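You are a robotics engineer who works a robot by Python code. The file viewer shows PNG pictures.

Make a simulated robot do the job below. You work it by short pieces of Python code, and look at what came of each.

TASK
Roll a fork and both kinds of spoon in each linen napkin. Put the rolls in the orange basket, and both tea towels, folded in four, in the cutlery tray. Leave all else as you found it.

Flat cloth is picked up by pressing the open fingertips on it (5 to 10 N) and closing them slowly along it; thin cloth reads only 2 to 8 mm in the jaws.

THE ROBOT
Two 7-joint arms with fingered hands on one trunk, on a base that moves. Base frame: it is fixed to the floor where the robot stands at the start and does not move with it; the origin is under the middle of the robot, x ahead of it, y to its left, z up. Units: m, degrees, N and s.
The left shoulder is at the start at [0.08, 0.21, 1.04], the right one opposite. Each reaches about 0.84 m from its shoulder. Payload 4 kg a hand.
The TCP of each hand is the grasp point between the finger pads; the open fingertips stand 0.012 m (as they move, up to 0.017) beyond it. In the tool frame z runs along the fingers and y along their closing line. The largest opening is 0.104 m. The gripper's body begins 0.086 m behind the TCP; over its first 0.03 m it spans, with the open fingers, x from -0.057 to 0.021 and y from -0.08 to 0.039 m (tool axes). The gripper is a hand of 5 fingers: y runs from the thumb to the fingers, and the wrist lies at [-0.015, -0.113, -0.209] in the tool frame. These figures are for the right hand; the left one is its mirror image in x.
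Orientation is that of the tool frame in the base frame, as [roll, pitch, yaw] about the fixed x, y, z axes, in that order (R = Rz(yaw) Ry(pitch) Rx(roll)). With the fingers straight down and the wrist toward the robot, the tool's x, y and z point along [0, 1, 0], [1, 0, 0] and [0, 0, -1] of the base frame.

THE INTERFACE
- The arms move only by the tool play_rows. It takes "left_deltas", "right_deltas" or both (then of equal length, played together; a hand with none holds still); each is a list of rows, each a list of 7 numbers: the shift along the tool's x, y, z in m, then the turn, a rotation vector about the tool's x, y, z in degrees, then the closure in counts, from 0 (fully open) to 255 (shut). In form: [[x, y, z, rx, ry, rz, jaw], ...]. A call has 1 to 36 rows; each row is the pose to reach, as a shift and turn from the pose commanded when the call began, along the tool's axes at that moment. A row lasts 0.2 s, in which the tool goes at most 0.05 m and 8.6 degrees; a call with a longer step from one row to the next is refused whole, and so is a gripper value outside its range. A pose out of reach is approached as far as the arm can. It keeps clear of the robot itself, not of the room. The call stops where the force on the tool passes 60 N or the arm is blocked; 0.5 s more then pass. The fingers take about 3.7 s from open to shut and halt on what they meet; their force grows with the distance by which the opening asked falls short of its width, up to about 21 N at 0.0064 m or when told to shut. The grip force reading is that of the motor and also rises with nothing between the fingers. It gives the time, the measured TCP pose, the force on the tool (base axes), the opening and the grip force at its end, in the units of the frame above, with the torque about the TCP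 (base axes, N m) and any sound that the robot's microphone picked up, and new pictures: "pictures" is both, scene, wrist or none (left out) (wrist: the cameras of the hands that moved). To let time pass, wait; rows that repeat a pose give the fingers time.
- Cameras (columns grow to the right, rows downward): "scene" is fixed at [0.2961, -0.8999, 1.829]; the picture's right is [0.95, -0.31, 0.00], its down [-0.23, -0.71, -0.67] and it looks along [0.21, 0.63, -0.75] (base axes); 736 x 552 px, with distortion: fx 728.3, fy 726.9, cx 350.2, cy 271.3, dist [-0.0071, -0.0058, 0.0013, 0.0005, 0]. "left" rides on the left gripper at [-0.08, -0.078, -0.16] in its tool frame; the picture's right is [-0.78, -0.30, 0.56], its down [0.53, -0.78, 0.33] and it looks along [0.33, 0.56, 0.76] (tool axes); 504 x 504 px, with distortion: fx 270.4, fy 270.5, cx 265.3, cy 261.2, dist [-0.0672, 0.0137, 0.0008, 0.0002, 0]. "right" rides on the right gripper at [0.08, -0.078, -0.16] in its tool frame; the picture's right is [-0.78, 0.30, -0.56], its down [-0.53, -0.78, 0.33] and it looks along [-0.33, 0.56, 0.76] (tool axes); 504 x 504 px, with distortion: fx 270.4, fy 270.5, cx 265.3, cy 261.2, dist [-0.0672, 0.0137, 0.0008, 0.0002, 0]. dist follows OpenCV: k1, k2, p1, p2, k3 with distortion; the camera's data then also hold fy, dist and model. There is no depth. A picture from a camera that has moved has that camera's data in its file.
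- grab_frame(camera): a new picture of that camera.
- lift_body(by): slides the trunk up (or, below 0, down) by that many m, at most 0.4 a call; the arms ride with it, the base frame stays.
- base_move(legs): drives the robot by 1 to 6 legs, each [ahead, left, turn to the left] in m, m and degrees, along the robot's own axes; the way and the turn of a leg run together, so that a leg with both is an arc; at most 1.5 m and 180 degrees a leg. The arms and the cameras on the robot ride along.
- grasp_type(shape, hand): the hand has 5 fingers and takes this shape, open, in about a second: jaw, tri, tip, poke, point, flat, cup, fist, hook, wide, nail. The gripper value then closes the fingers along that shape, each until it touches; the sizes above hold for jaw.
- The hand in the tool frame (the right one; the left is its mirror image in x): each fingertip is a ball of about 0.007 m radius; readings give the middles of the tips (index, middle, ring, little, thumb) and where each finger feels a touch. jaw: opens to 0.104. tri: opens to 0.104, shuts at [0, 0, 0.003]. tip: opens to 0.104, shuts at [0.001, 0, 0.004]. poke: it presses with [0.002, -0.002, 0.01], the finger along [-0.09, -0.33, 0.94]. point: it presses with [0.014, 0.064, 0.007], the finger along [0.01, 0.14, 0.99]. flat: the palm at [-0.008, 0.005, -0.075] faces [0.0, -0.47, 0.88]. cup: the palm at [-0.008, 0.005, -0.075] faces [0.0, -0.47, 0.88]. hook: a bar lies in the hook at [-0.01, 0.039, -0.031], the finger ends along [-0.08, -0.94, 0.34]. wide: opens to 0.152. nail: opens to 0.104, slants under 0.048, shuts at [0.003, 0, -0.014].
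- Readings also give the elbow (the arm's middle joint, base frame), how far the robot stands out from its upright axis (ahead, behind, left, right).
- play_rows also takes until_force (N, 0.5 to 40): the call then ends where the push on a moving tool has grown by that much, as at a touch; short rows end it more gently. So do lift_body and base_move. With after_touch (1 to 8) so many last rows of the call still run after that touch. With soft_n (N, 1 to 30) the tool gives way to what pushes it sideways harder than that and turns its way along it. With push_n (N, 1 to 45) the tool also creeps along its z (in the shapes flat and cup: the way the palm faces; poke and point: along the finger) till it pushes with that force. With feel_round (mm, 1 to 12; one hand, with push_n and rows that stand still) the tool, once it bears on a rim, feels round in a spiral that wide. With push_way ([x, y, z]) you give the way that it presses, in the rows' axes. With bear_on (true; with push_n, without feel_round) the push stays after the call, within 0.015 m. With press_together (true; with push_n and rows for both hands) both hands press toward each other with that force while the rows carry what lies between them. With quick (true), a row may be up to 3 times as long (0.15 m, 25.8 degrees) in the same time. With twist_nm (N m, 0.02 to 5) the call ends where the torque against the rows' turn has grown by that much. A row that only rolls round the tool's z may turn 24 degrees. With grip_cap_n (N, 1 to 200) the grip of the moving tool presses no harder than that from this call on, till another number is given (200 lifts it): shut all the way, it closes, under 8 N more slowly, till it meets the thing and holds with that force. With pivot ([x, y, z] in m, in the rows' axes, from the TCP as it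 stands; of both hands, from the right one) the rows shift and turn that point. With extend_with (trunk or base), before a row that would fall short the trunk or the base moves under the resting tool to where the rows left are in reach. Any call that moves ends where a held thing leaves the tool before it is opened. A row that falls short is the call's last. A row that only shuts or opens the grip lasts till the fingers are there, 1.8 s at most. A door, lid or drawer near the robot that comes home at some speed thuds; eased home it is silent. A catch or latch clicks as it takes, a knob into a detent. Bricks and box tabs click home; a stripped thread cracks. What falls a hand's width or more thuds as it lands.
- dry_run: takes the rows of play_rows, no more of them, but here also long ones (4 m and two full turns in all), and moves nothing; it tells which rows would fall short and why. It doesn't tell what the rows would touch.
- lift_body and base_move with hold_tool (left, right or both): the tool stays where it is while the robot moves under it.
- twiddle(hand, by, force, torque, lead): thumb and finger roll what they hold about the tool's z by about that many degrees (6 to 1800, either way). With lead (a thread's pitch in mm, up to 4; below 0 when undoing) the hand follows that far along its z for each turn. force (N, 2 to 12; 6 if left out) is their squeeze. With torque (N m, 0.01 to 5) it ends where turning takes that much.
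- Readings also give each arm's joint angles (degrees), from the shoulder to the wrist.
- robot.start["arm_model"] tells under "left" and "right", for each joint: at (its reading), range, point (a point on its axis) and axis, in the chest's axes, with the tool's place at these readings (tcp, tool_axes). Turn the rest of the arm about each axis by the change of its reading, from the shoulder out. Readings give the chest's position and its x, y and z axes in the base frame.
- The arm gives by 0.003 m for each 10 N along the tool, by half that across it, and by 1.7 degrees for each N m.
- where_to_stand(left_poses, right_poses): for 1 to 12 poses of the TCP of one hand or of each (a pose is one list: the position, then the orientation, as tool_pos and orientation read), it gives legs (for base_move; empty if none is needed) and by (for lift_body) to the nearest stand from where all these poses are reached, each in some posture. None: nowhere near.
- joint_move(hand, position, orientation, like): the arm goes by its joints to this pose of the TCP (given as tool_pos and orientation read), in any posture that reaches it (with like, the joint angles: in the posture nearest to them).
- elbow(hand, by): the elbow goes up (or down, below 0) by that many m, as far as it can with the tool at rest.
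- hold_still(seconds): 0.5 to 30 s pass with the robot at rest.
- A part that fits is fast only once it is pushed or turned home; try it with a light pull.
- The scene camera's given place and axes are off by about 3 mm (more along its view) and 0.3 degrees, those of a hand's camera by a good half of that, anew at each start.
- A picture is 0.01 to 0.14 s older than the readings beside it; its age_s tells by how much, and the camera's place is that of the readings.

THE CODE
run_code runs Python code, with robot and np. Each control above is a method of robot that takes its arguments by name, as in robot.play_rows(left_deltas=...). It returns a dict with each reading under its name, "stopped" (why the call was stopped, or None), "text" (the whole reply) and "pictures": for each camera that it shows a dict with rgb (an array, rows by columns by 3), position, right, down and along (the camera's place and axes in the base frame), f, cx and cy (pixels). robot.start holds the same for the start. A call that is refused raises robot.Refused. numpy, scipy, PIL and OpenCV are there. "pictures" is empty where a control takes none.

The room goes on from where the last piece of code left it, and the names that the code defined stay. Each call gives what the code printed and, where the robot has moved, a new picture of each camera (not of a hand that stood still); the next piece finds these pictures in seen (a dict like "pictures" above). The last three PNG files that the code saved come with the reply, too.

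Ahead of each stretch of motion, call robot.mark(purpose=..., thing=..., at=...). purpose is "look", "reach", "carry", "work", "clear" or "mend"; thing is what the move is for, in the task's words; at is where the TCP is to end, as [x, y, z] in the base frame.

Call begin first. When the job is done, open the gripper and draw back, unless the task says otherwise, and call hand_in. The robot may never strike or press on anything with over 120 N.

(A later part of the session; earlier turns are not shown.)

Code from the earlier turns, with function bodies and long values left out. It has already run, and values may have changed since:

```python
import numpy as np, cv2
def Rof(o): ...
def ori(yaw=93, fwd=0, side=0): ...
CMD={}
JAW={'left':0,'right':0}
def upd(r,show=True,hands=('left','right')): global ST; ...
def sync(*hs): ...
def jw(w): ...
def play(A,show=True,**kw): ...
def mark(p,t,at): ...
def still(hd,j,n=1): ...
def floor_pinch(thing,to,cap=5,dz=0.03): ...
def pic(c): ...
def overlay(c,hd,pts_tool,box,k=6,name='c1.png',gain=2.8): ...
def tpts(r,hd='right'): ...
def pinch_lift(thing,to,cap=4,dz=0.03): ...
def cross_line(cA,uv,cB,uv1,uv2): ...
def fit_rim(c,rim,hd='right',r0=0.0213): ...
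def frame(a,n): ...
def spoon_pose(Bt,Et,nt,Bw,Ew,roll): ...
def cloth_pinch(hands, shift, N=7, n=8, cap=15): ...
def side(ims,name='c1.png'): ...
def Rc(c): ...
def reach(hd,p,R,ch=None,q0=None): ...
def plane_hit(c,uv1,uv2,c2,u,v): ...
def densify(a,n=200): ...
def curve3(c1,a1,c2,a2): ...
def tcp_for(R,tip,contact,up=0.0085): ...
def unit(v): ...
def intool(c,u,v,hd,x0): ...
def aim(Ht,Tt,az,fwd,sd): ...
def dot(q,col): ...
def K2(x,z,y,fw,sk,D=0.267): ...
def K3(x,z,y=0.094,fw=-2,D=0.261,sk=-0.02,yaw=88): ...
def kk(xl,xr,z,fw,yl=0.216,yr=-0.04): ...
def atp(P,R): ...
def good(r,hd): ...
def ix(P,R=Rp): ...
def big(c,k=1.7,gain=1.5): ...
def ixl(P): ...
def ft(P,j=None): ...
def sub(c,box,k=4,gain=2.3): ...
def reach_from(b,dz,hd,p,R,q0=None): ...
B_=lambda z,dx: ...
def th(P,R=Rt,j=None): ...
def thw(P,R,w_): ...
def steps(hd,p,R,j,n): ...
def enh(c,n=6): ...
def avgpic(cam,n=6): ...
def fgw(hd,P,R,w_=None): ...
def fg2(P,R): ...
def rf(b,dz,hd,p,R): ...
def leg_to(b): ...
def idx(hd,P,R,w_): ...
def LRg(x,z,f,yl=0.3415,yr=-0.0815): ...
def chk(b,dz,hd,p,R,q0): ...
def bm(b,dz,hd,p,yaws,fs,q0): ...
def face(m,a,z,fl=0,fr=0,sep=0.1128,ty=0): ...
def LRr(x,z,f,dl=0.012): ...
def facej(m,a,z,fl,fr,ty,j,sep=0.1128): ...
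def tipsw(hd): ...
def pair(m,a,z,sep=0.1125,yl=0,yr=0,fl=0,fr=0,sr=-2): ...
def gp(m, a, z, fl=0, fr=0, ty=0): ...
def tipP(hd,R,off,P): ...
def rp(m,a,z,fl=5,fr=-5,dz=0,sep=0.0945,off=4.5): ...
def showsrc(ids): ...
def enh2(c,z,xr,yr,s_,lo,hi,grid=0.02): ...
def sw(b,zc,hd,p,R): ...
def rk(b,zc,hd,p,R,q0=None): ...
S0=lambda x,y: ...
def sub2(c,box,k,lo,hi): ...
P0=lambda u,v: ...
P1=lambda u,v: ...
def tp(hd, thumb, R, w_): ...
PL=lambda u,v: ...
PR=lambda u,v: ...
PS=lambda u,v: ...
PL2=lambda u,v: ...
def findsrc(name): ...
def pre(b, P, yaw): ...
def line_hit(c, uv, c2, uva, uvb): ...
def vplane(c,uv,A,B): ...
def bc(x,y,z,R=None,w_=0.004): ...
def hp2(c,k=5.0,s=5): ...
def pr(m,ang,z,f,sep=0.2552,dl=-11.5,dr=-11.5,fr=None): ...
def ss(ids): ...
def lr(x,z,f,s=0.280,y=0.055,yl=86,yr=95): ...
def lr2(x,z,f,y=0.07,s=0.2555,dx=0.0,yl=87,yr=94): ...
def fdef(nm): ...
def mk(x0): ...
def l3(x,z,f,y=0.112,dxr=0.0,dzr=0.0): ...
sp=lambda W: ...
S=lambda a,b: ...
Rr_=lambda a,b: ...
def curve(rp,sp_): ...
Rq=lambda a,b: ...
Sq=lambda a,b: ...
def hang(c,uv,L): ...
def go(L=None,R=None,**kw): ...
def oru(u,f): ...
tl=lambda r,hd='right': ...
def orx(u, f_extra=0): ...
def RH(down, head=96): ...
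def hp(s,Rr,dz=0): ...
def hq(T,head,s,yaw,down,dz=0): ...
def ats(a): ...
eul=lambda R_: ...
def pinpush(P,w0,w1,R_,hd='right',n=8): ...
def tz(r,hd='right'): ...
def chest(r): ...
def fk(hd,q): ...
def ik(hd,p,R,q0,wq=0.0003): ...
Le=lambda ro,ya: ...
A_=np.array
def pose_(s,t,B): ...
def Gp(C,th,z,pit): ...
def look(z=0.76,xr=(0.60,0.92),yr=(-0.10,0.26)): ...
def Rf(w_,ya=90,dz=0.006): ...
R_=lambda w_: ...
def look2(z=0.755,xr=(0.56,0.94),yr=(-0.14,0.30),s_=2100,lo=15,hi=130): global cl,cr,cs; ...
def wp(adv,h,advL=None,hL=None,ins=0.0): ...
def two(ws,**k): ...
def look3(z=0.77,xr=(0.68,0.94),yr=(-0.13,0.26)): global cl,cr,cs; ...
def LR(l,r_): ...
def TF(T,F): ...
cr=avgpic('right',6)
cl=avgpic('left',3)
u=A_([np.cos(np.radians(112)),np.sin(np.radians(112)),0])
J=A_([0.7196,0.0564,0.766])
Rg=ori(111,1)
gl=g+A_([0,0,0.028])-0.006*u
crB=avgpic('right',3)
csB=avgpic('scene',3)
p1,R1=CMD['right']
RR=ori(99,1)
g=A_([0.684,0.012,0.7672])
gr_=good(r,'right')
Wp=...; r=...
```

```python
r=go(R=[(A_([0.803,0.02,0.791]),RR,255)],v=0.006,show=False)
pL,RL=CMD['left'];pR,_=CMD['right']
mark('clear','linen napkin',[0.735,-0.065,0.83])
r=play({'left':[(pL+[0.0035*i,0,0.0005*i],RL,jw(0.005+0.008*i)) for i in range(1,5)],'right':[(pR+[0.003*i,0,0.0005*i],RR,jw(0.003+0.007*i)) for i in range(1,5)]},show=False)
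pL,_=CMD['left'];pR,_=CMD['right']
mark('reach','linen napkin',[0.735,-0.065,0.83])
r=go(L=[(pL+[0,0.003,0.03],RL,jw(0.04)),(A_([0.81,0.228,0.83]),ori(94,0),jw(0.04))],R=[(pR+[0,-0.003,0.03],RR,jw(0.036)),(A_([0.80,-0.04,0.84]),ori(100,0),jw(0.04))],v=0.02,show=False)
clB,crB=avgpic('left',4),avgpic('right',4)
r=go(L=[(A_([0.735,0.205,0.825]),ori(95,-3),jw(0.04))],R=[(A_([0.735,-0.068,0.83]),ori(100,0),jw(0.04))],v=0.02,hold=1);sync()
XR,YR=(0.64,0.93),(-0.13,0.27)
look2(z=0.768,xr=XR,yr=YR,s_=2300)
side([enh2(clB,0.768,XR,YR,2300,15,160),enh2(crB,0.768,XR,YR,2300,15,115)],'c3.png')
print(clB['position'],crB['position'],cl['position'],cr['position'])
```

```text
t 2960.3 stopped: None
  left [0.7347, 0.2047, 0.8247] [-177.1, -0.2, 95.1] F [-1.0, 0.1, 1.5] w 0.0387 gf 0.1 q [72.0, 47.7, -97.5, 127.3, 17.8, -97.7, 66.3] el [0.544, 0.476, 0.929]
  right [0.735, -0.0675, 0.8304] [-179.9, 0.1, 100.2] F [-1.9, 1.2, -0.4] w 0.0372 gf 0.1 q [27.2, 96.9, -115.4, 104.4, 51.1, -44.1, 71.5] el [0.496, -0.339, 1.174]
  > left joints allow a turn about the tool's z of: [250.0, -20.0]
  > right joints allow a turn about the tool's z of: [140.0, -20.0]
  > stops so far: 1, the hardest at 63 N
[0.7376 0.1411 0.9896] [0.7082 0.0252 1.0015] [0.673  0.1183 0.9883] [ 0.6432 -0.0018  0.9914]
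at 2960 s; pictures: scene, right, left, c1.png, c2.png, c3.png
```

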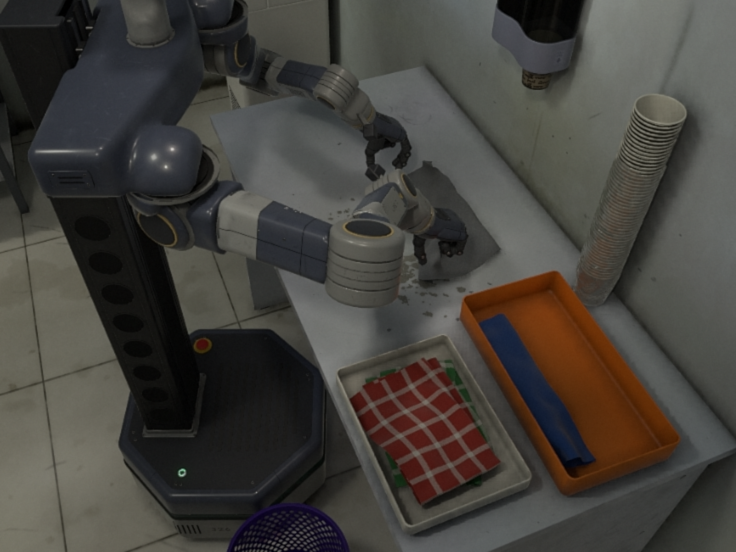

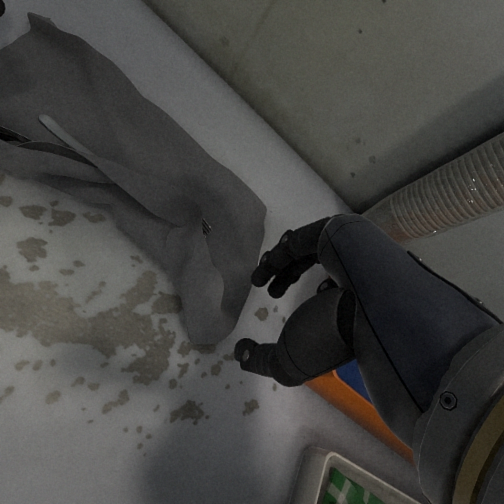

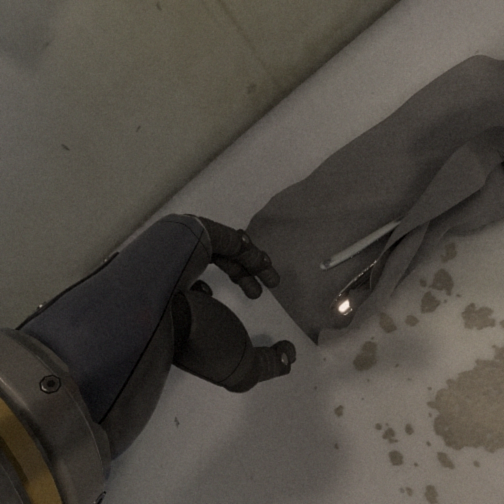

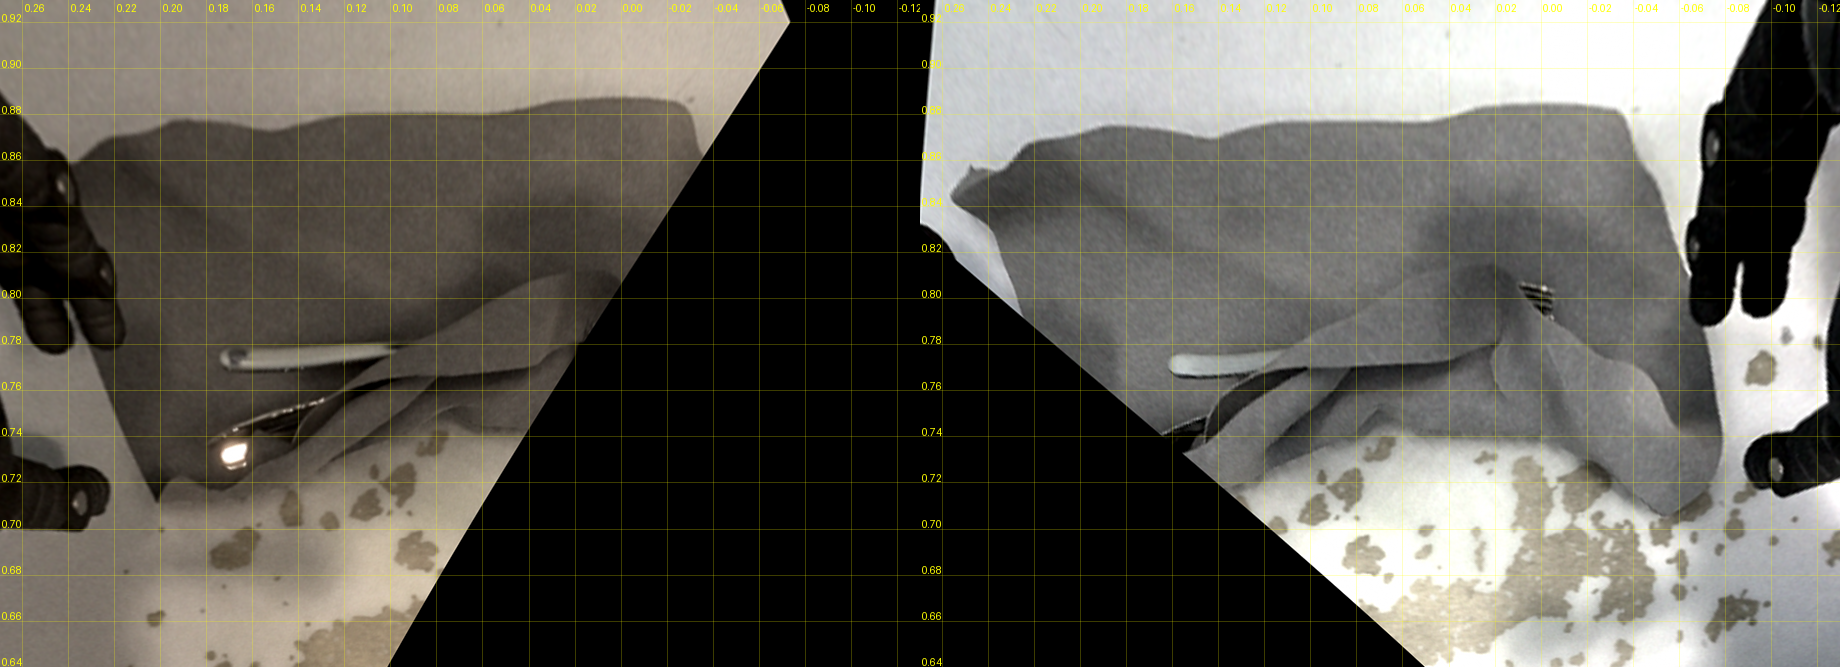

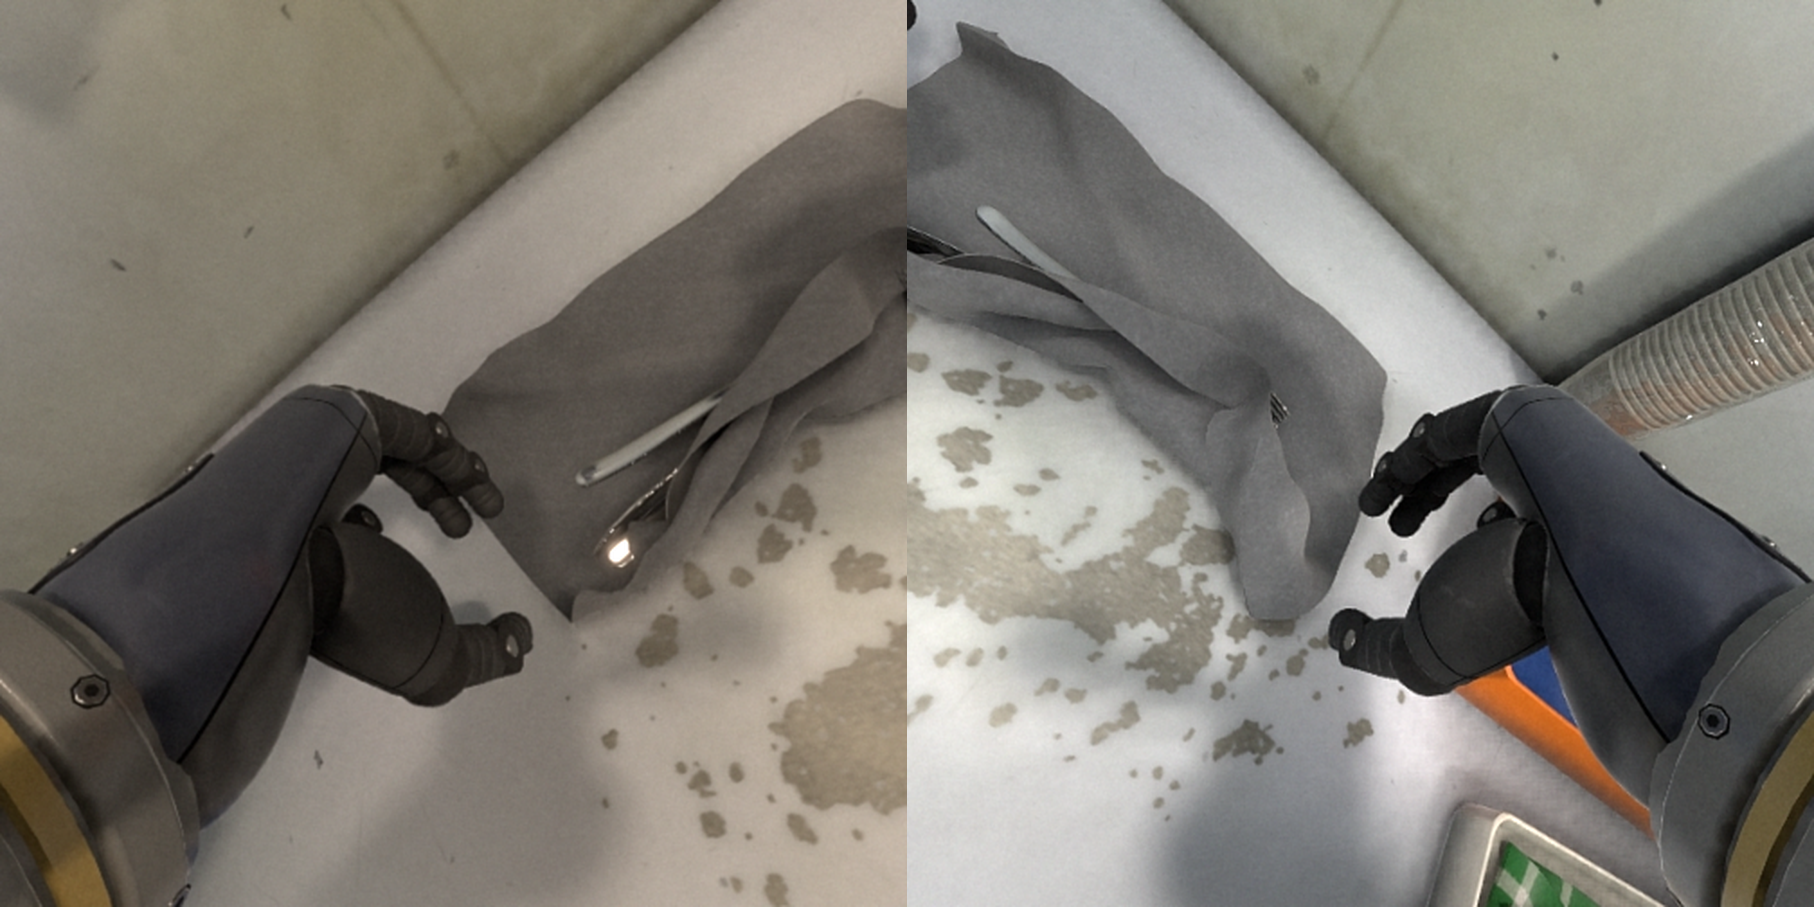

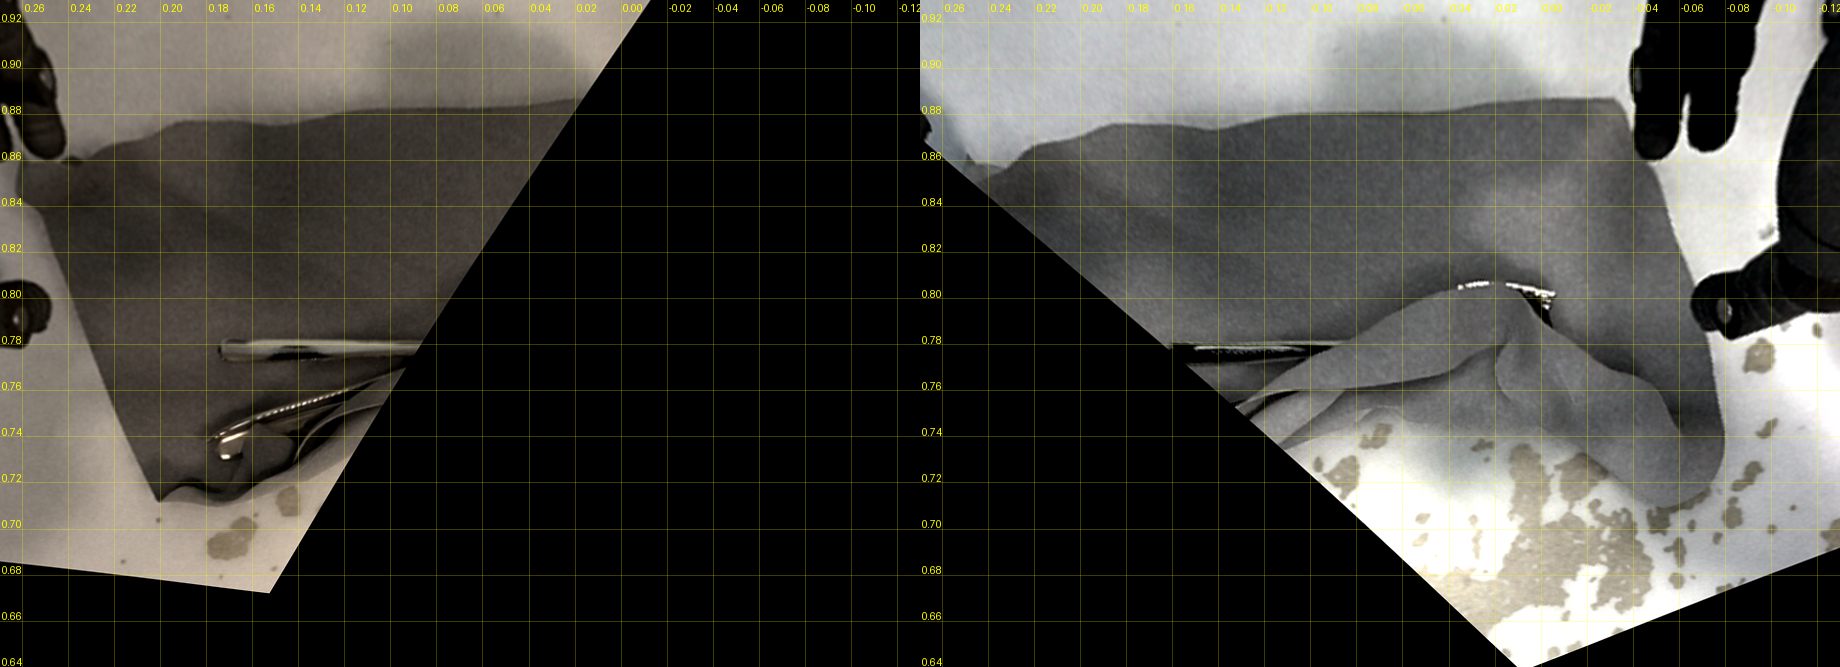

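```python
RR=ori(72,1);g=A_([0.749,-0.044,0.7775])
mark('reach','linen napkin',g)
r=go(R=[(g+[0,-0.004,0.03],ori(78,1),jw(0.04)),(g,RR,jw(0.04))],v=0.012,hold=1,show=False)
crB=avgpic('right',3)
r=play({'right':[(g,RR,jw(w_)) for w_ in(0.031,0.022,0.014,0.006)]+[(g,RR,255)]*2},grip_cap_n=15)
gr_=good(r,'right');print(gr_)
if gr_[0]>=0.0135:
    Wp=[(A_([0.763,-0.052,0.798]),ori(82,1),255),(A_([0.79,-0.056,0.802]),ori(94,1),255),(A_([0.812,-0.055,0.788]),ori(102,1),255),(A_([0.818,-0.054,0.774]),ori(103,1),255)]
    mark('work','linen napkin',Wp[-1][0])
    r=go(R=Wp,v=0.009,hold=1);print(good(r,'right'))
cl=avgpic('left',10);cr=avgpic('right',6);cs=avgpic('scene',3)
xr,yr=(0.69,0.81),(0.05,0.23)
try:
    side([enh2(clB,0.77,xr,yr,5200,35,105,grid=0.01),enh2(cl,0.77,xr,yr,5200,35,105,grid=0.01)],'c1.png')
    side([big(cr,1.9,1.9),sub2(cs,(380,150,540,320),5,0,170)],'c2.png')
    side([enh2(cr,0.768,XR,YR,2300,20,115),sub2(cl,(300,190,460,360),5,35,105)],'c3.png')
except Exception as e:print(e)
```

```text
t 2964.5 stopped: None
  right [0.7488, -0.0441, 0.7777] [178.8, -0.1, 72.1] F [-1.5, 2.0, 0.7] w 0.0099 gf 15.2 q [12.9, 84.3, -115.7, 96.1, 39.3, -68.6, 103.4] el [0.548, -0.285, 1.108]
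  > left_mean force: [-0.82, -0.08, 1.59]
  > right_mean force: [-1.49, 1.93, 0.64]
  > right joints allow a turn about the tool's z of: [120.0, -60.0]
  > stops so far: 1, the hardest at 63 N
(0.0154, 0.0154)
t 2967.5 stopped: None
  right [0.8185, -0.0539, 0.7743] [178.9, -0.2, 103.0] F [-2.9, 1.0, -0.4] w 0.0084 gf 15.3 q [16.0, 88.5, -119.4, 80.7, 55.3, -33.2, 60.6] el [0.539, -0.298, 1.13]
  > right joints allow a turn about the tool's z of: [130.0, -10.0]
  > stops so far: 1, the hardest at 63 N
(0.0168, 0.0168)
at 2968 s; pictures: scene, right, c1.png, c2.png, c3.png
```

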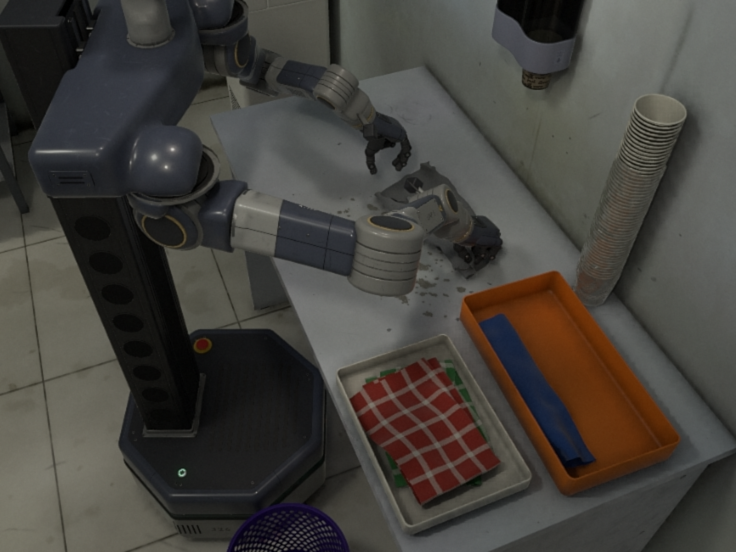

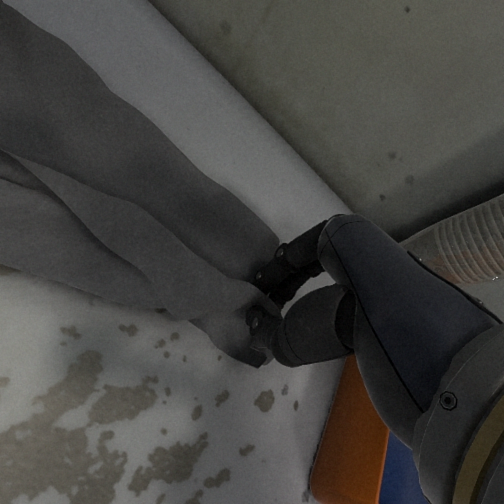

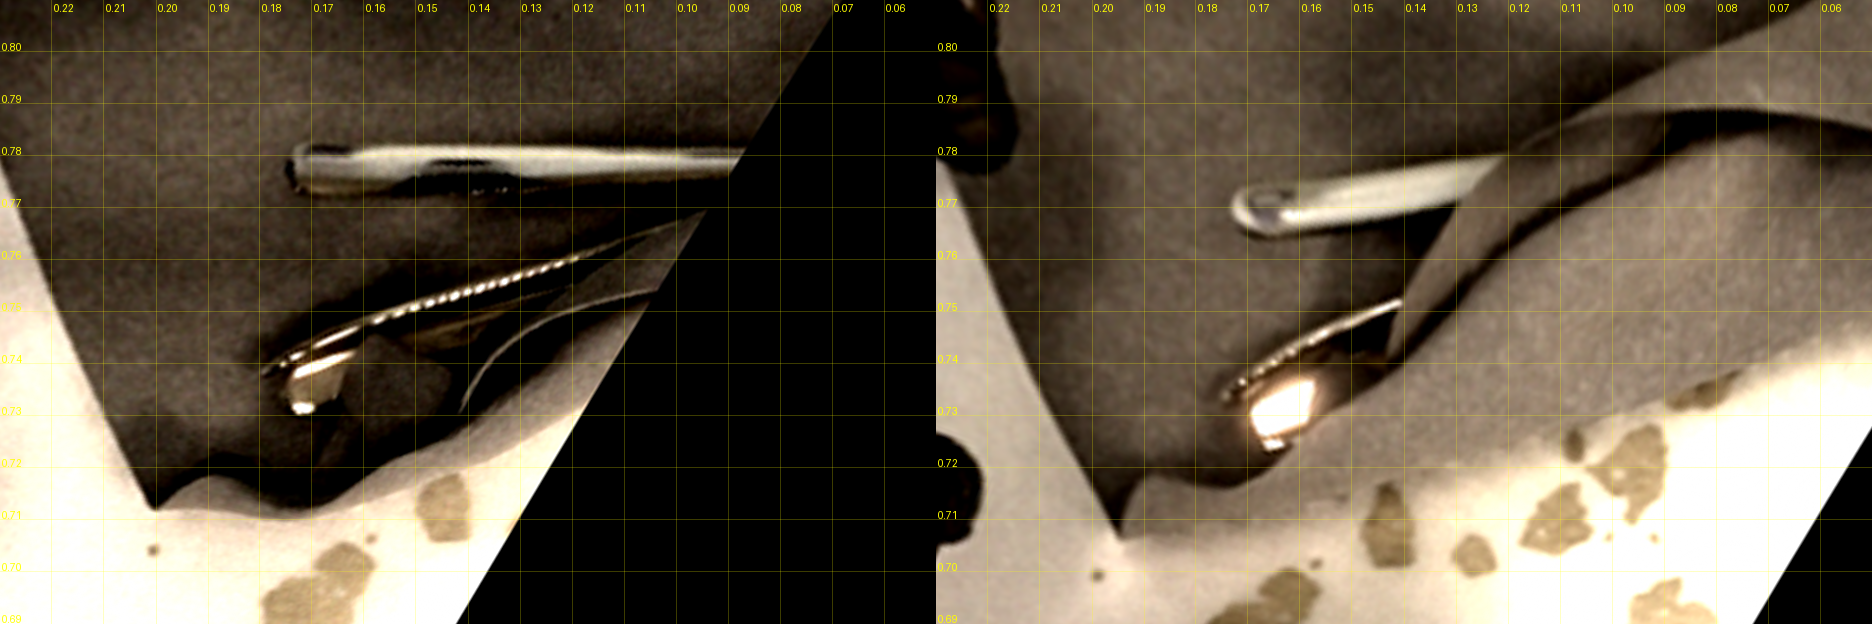

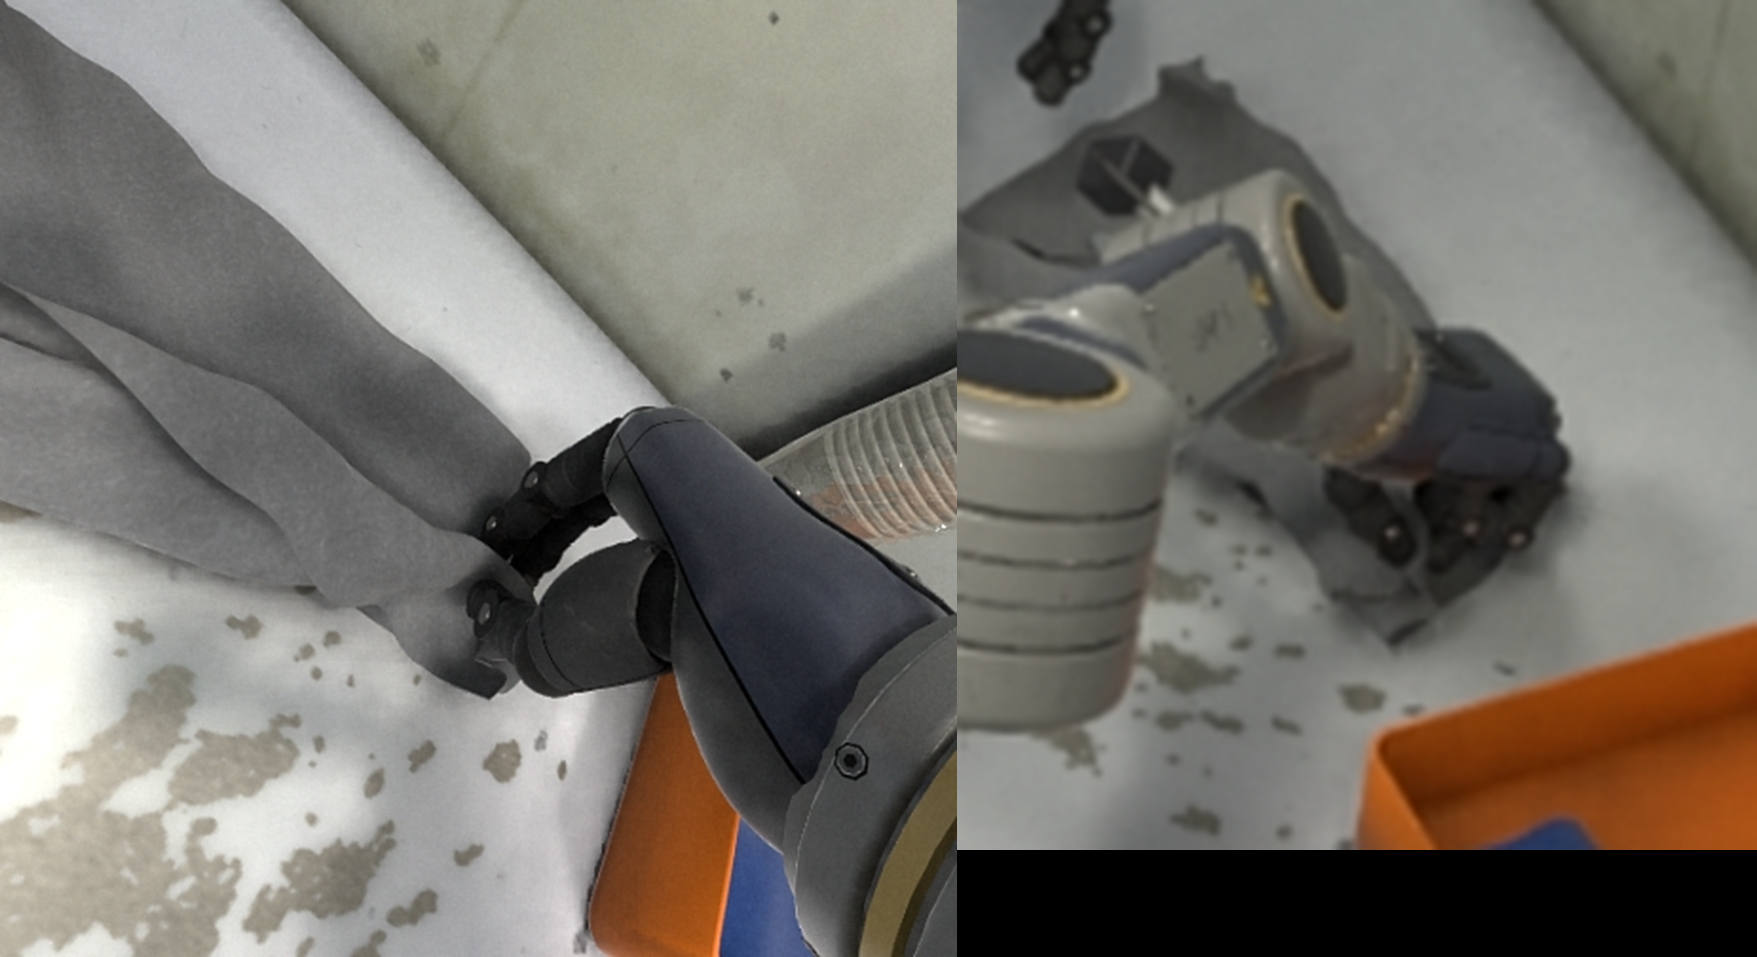

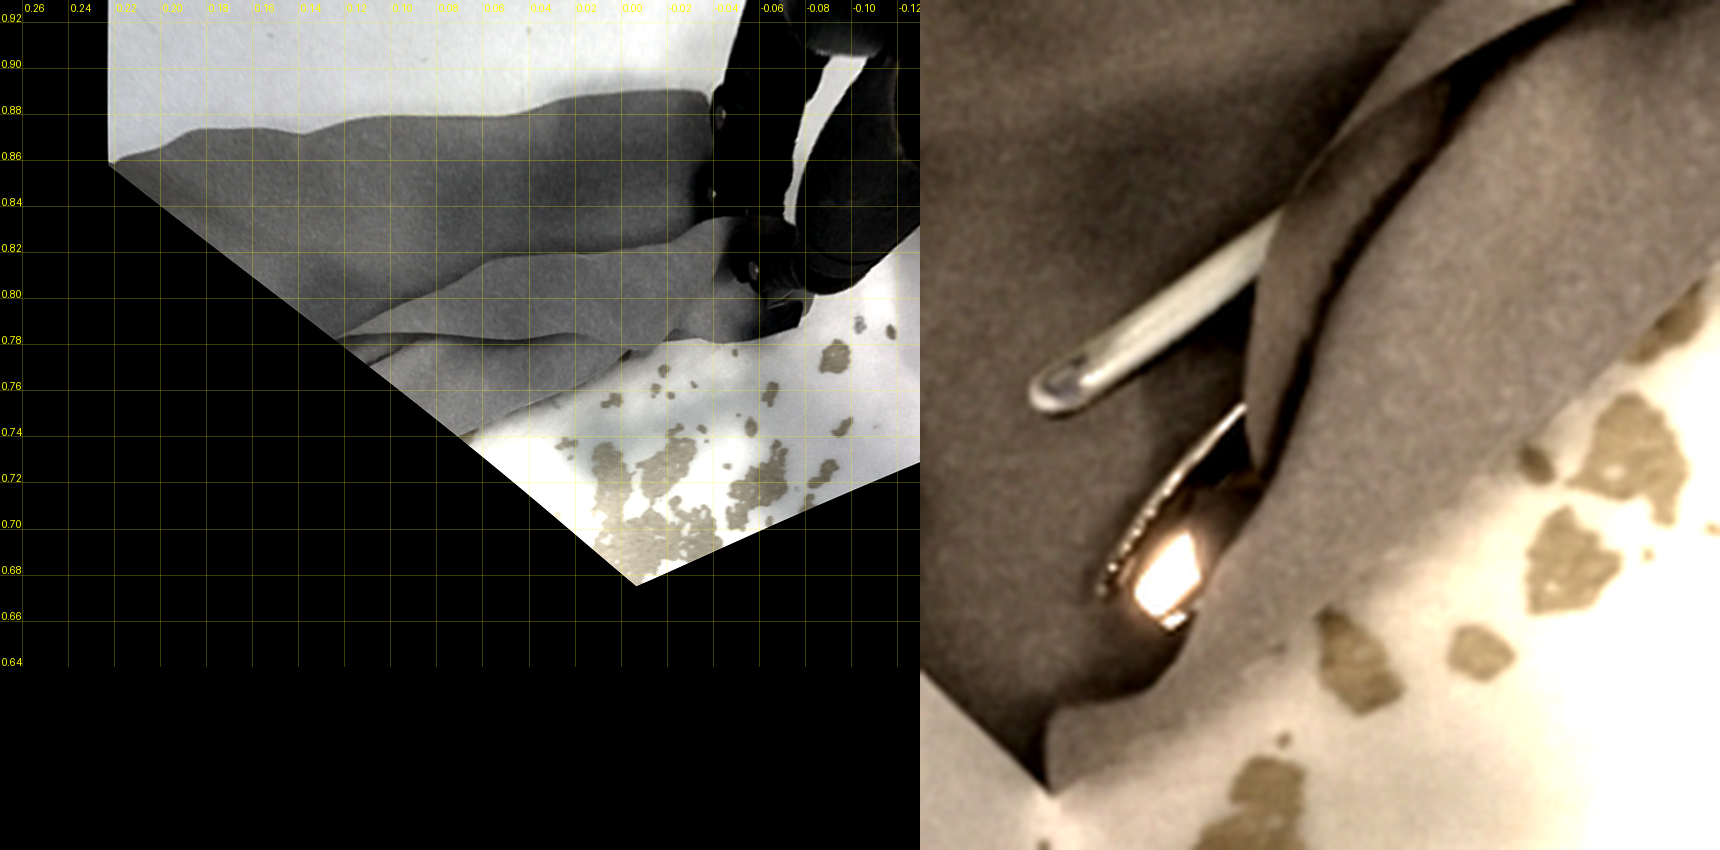

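```python
RL=ori(84,0);g=A_([0.762,0.123,0.7900])
Lw=[(A_([0.755,0.15,0.828]),ori(86,0),jw(0.036)),(g+[0,0.002,0.02],RL,jw(0.034)),(g,RL,jw(0.034))]
d_=go(L=Lw,v=0.012,dry=True)
if 'every row' in d_['text']:
    mark('reach','linen napkin',g)
    r=go(L=Lw,v=0.012,hold=1,show=False)
    clB=avgpic('left',3)
    r=play({'left':[(g,RL,jw(w_)) for w_ in(0.025,0.015,0.006)]+[(g,RL,255)]*2},grip_cap_n=14)
    gl_=good(r,'left');print(gl_)
    Wp=[(A_([0.767,0.140,0.806]),ori(88,0),255),(A_([0.783,0.152,0.802]),ori(94,0),255),(A_([0.794,0.155,0.786]),ori(96,0),255)]
    mark('work','linen napkin',Wp[-1][0])
    r=go(L=Wp,v=0.008,hold=1);print(good(r,'left'),good(r,'right'))
look2(z=0.768,xr=XR,yr=YR,s_=2300)
side([big(clB,1.8,1.6),sub2(cs,(350,140,530,320),5,0,170)],'c3.png')
```

```text
12 rows; every row is in reach
left fingertips at the last pose, as now bent (base frame): [[0.787, 0.111, 0.786], [0.79, 0.129, 0.786], [0.758, 0.149, 0.846], [0.758, 0.16, 0.852], [0.735, 0.127, 0.787]]
t 2973.0 stopped: None
  left [0.7622, 0.123, 0.7895] [-179.9, 0.2, 84.2] F [-0.5, 0.2, -1.3] w 0.0092 gf 13.3 q [56.2, 46.4, -97.4, 115.3, 13.0, -87.7, 66.5] el [0.589, 0.435, 0.924]
  > left_mean force: [-0.52, 0.22, -1.3]
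  > right_mean force: [-2.63, 1.33, -0.52]
  > left joints allow a turn about the tool's z of: [230.0, -40.0]
  > stops so far: 1, the hardest at 63 N
(0.0103, 0.0103)
t 2975.5 stopped: None
  left [0.7944, 0.1551, 0.7852] [-179.9, -0.3, 96.1] F [-0.9, -1.5, 0.3] w 0.0055 gf 13.4 q [56.4, 46.0, -93.4, 110.5, 11.6, -90.7, 70.9] el [0.586, 0.434, 0.922]
  > left joints allow a turn about the tool's z of: [230.0, -90.0]
  > stops so far: 1, the hardest at 63 N
(0.0118, 0.0118) (0.0168, 0.0168)
at 2976 s; pictures: scene, left, c1.png, c2.png, c3.png
```

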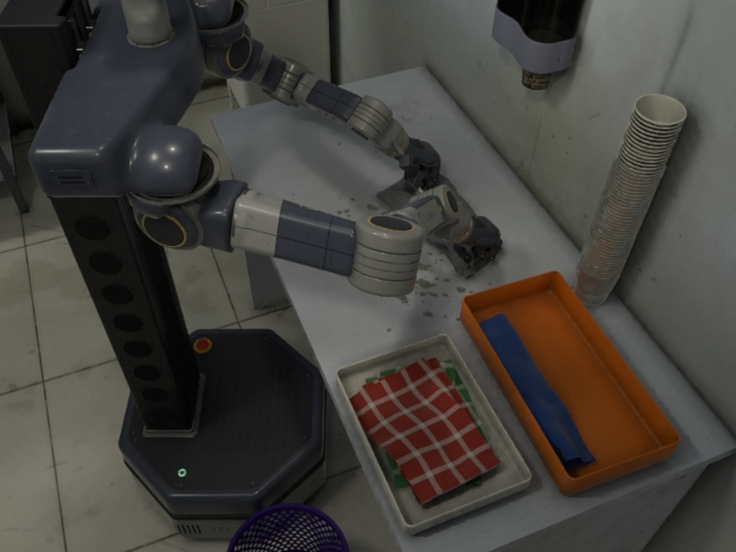

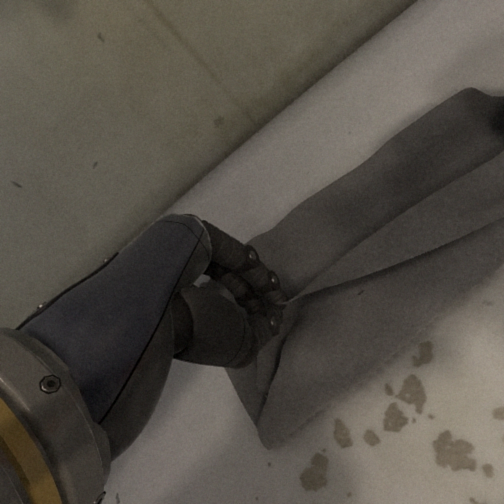

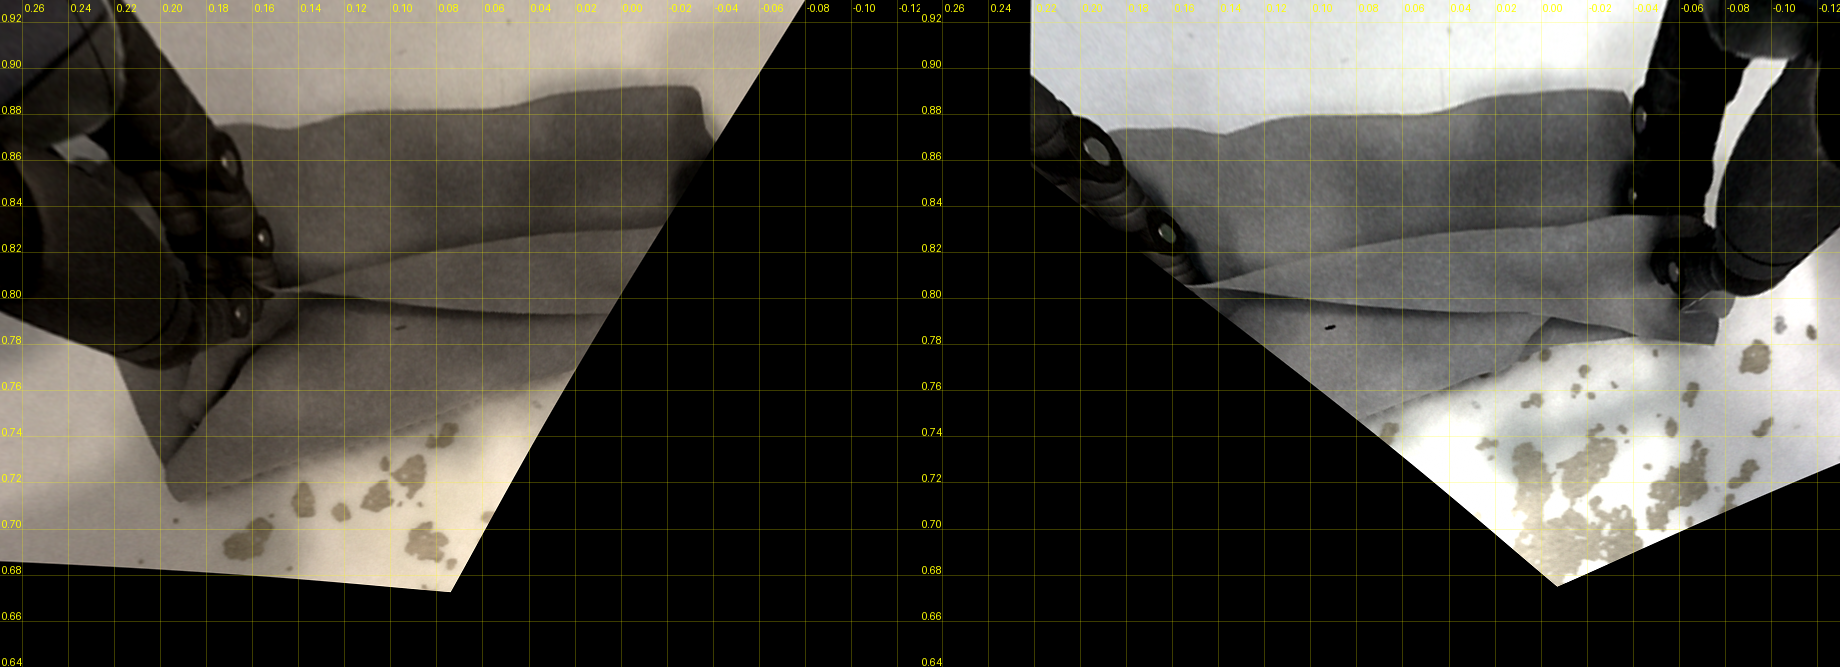

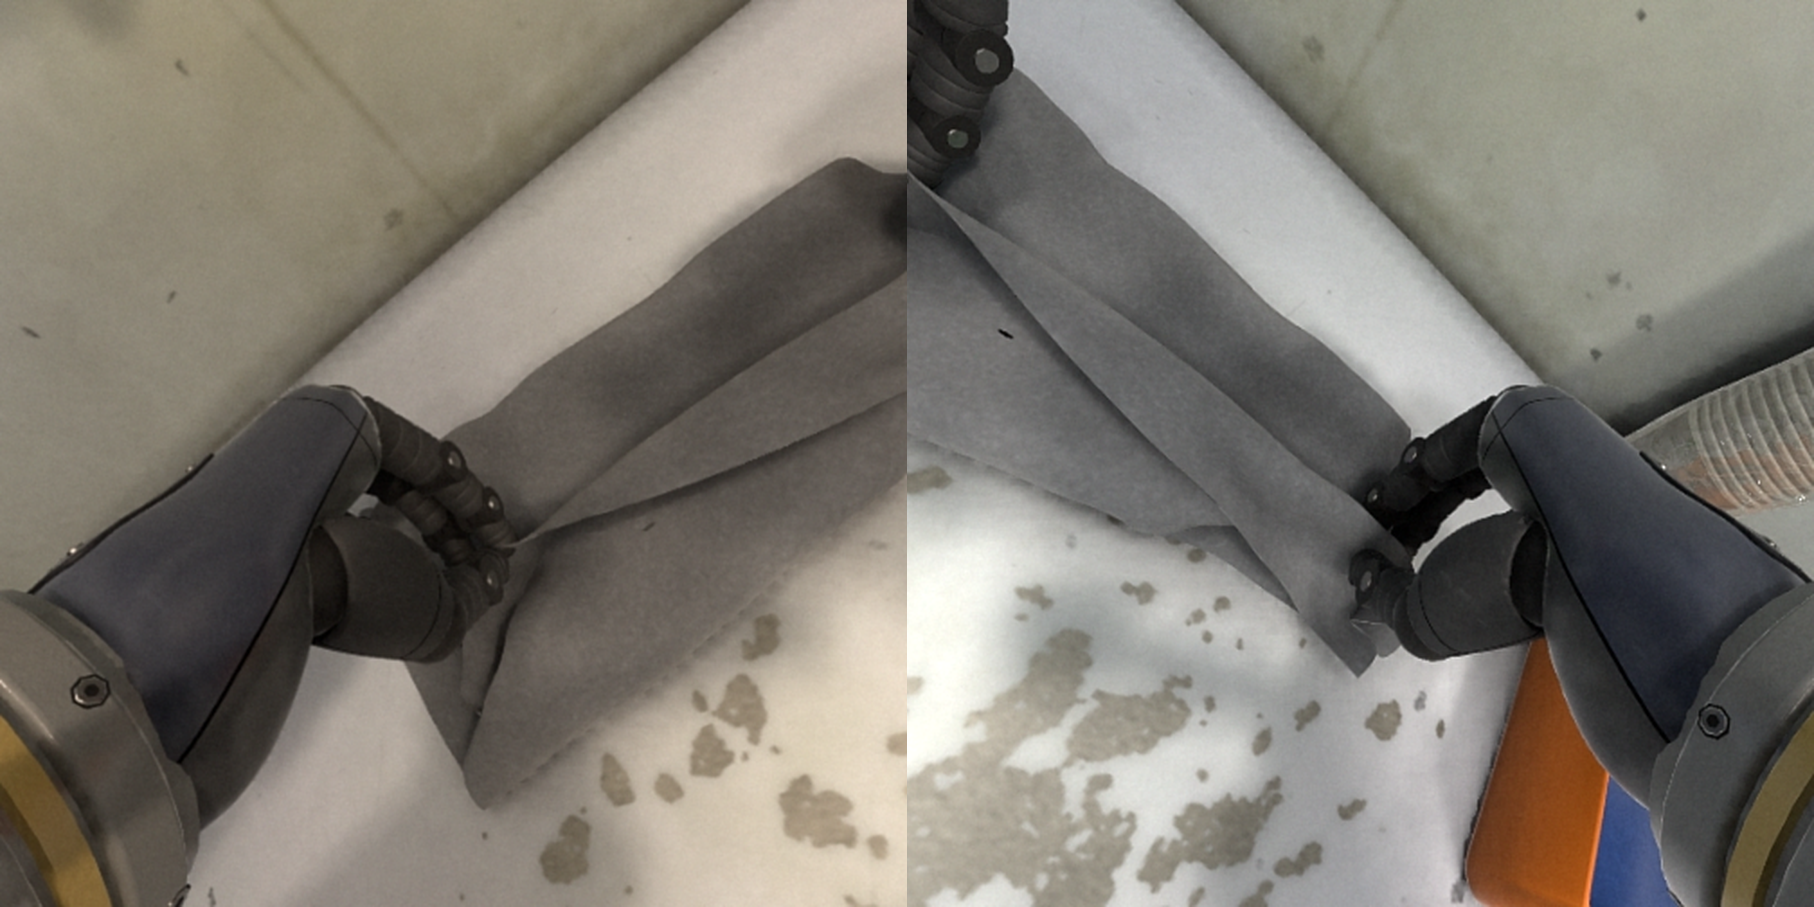

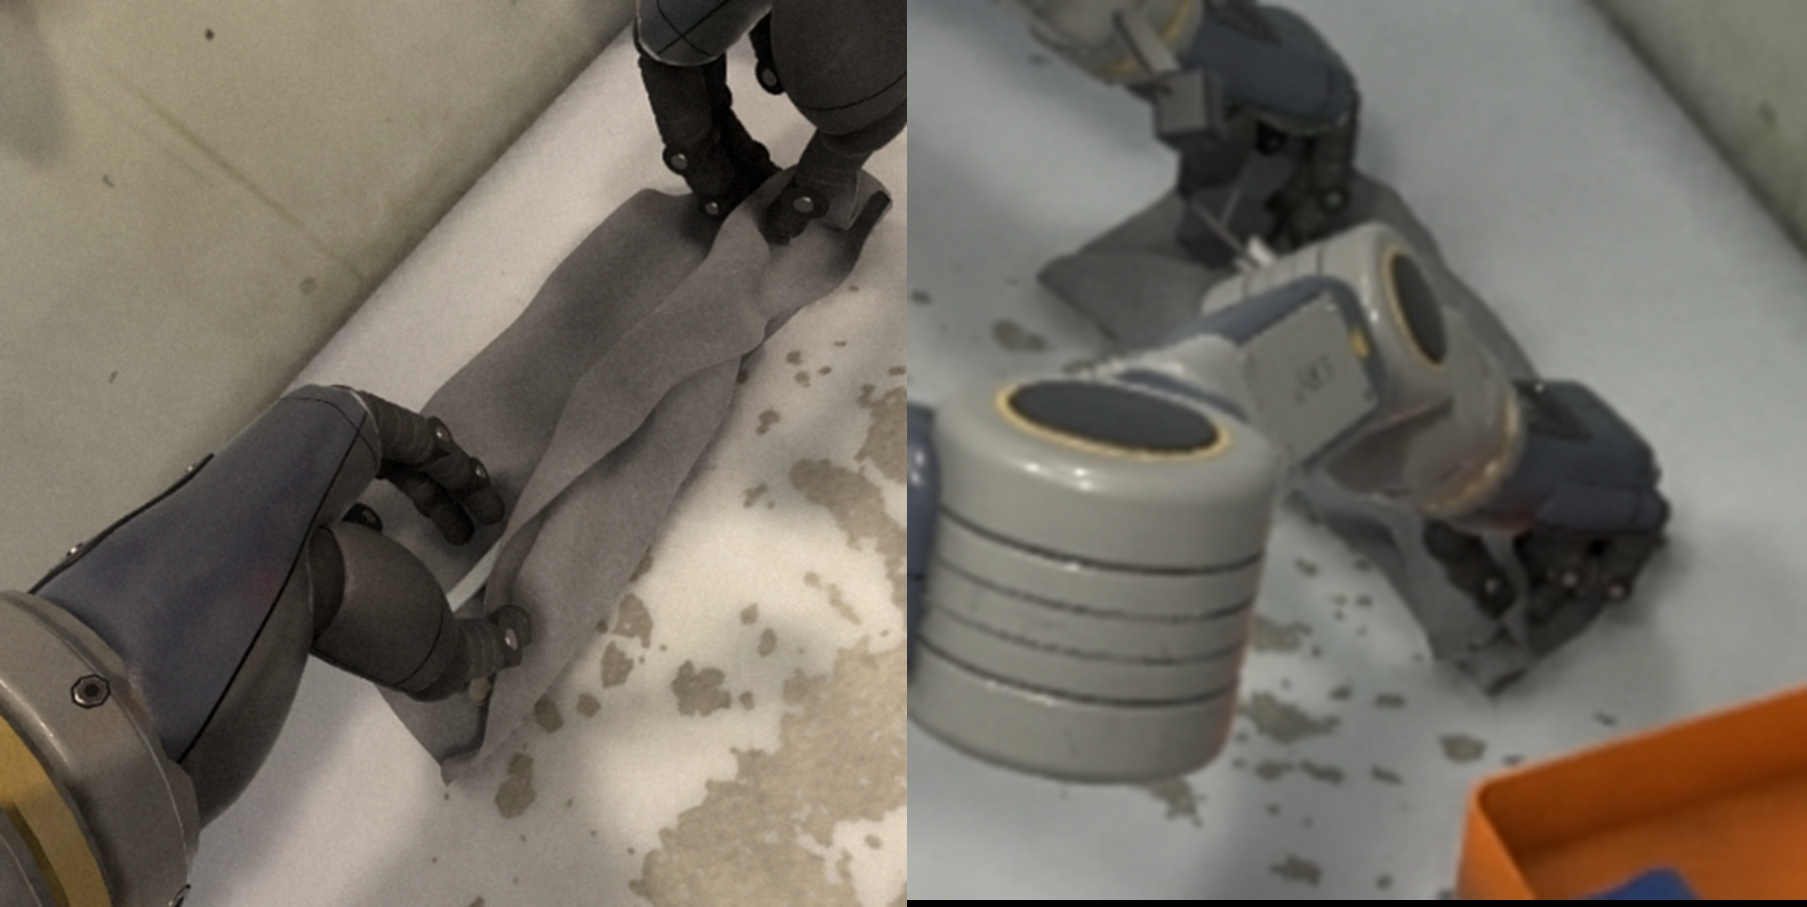

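```python
print(CMD,JAW)
try:
    from PIL import Image
    for c in ['left','right','scene']:
        p=robot.grab_frame(camera=c)
        p=p['pictures'][c] if 'pictures' in p else p
        Image.fromarray(p['rgb']).resize((p['rgb'].shape[1]*2,p['rgb'].shape[0]*2),Image.LANCZOS).save(f'/tmp/v_{c}.png')
except Exception as e: print('pic',e)
```

```text
{'left': (array([0.794, 0.155, 0.786]), Rotation.from_matrix(array([[-1.04528463e-01,  9.94521895e-01,  1.21793806e-16],
                            [ 9.94521895e-01,  1.04528463e-01,  1.28010448e-17],
                            [-2.46519033e-32,  1.22464680e-16, -1.00000000e+00]]))), 'right': (array([ 0.818, -0.054,  0.774]), Rotation.from_matrix(array([[-2.24951054e-01,  9.74221664e-01,  1.70051024e-02],
                            [ 9.74370065e-01,  2.24916793e-01,  3.92593723e-03],
                            [-3.46944695e-18,  1.74524064e-02, -9.99847695e-01]])))} {'left': 255, 'right': 255}
at 2976 s; pictures: v_left.png, v_right.png, v_scene.png
```

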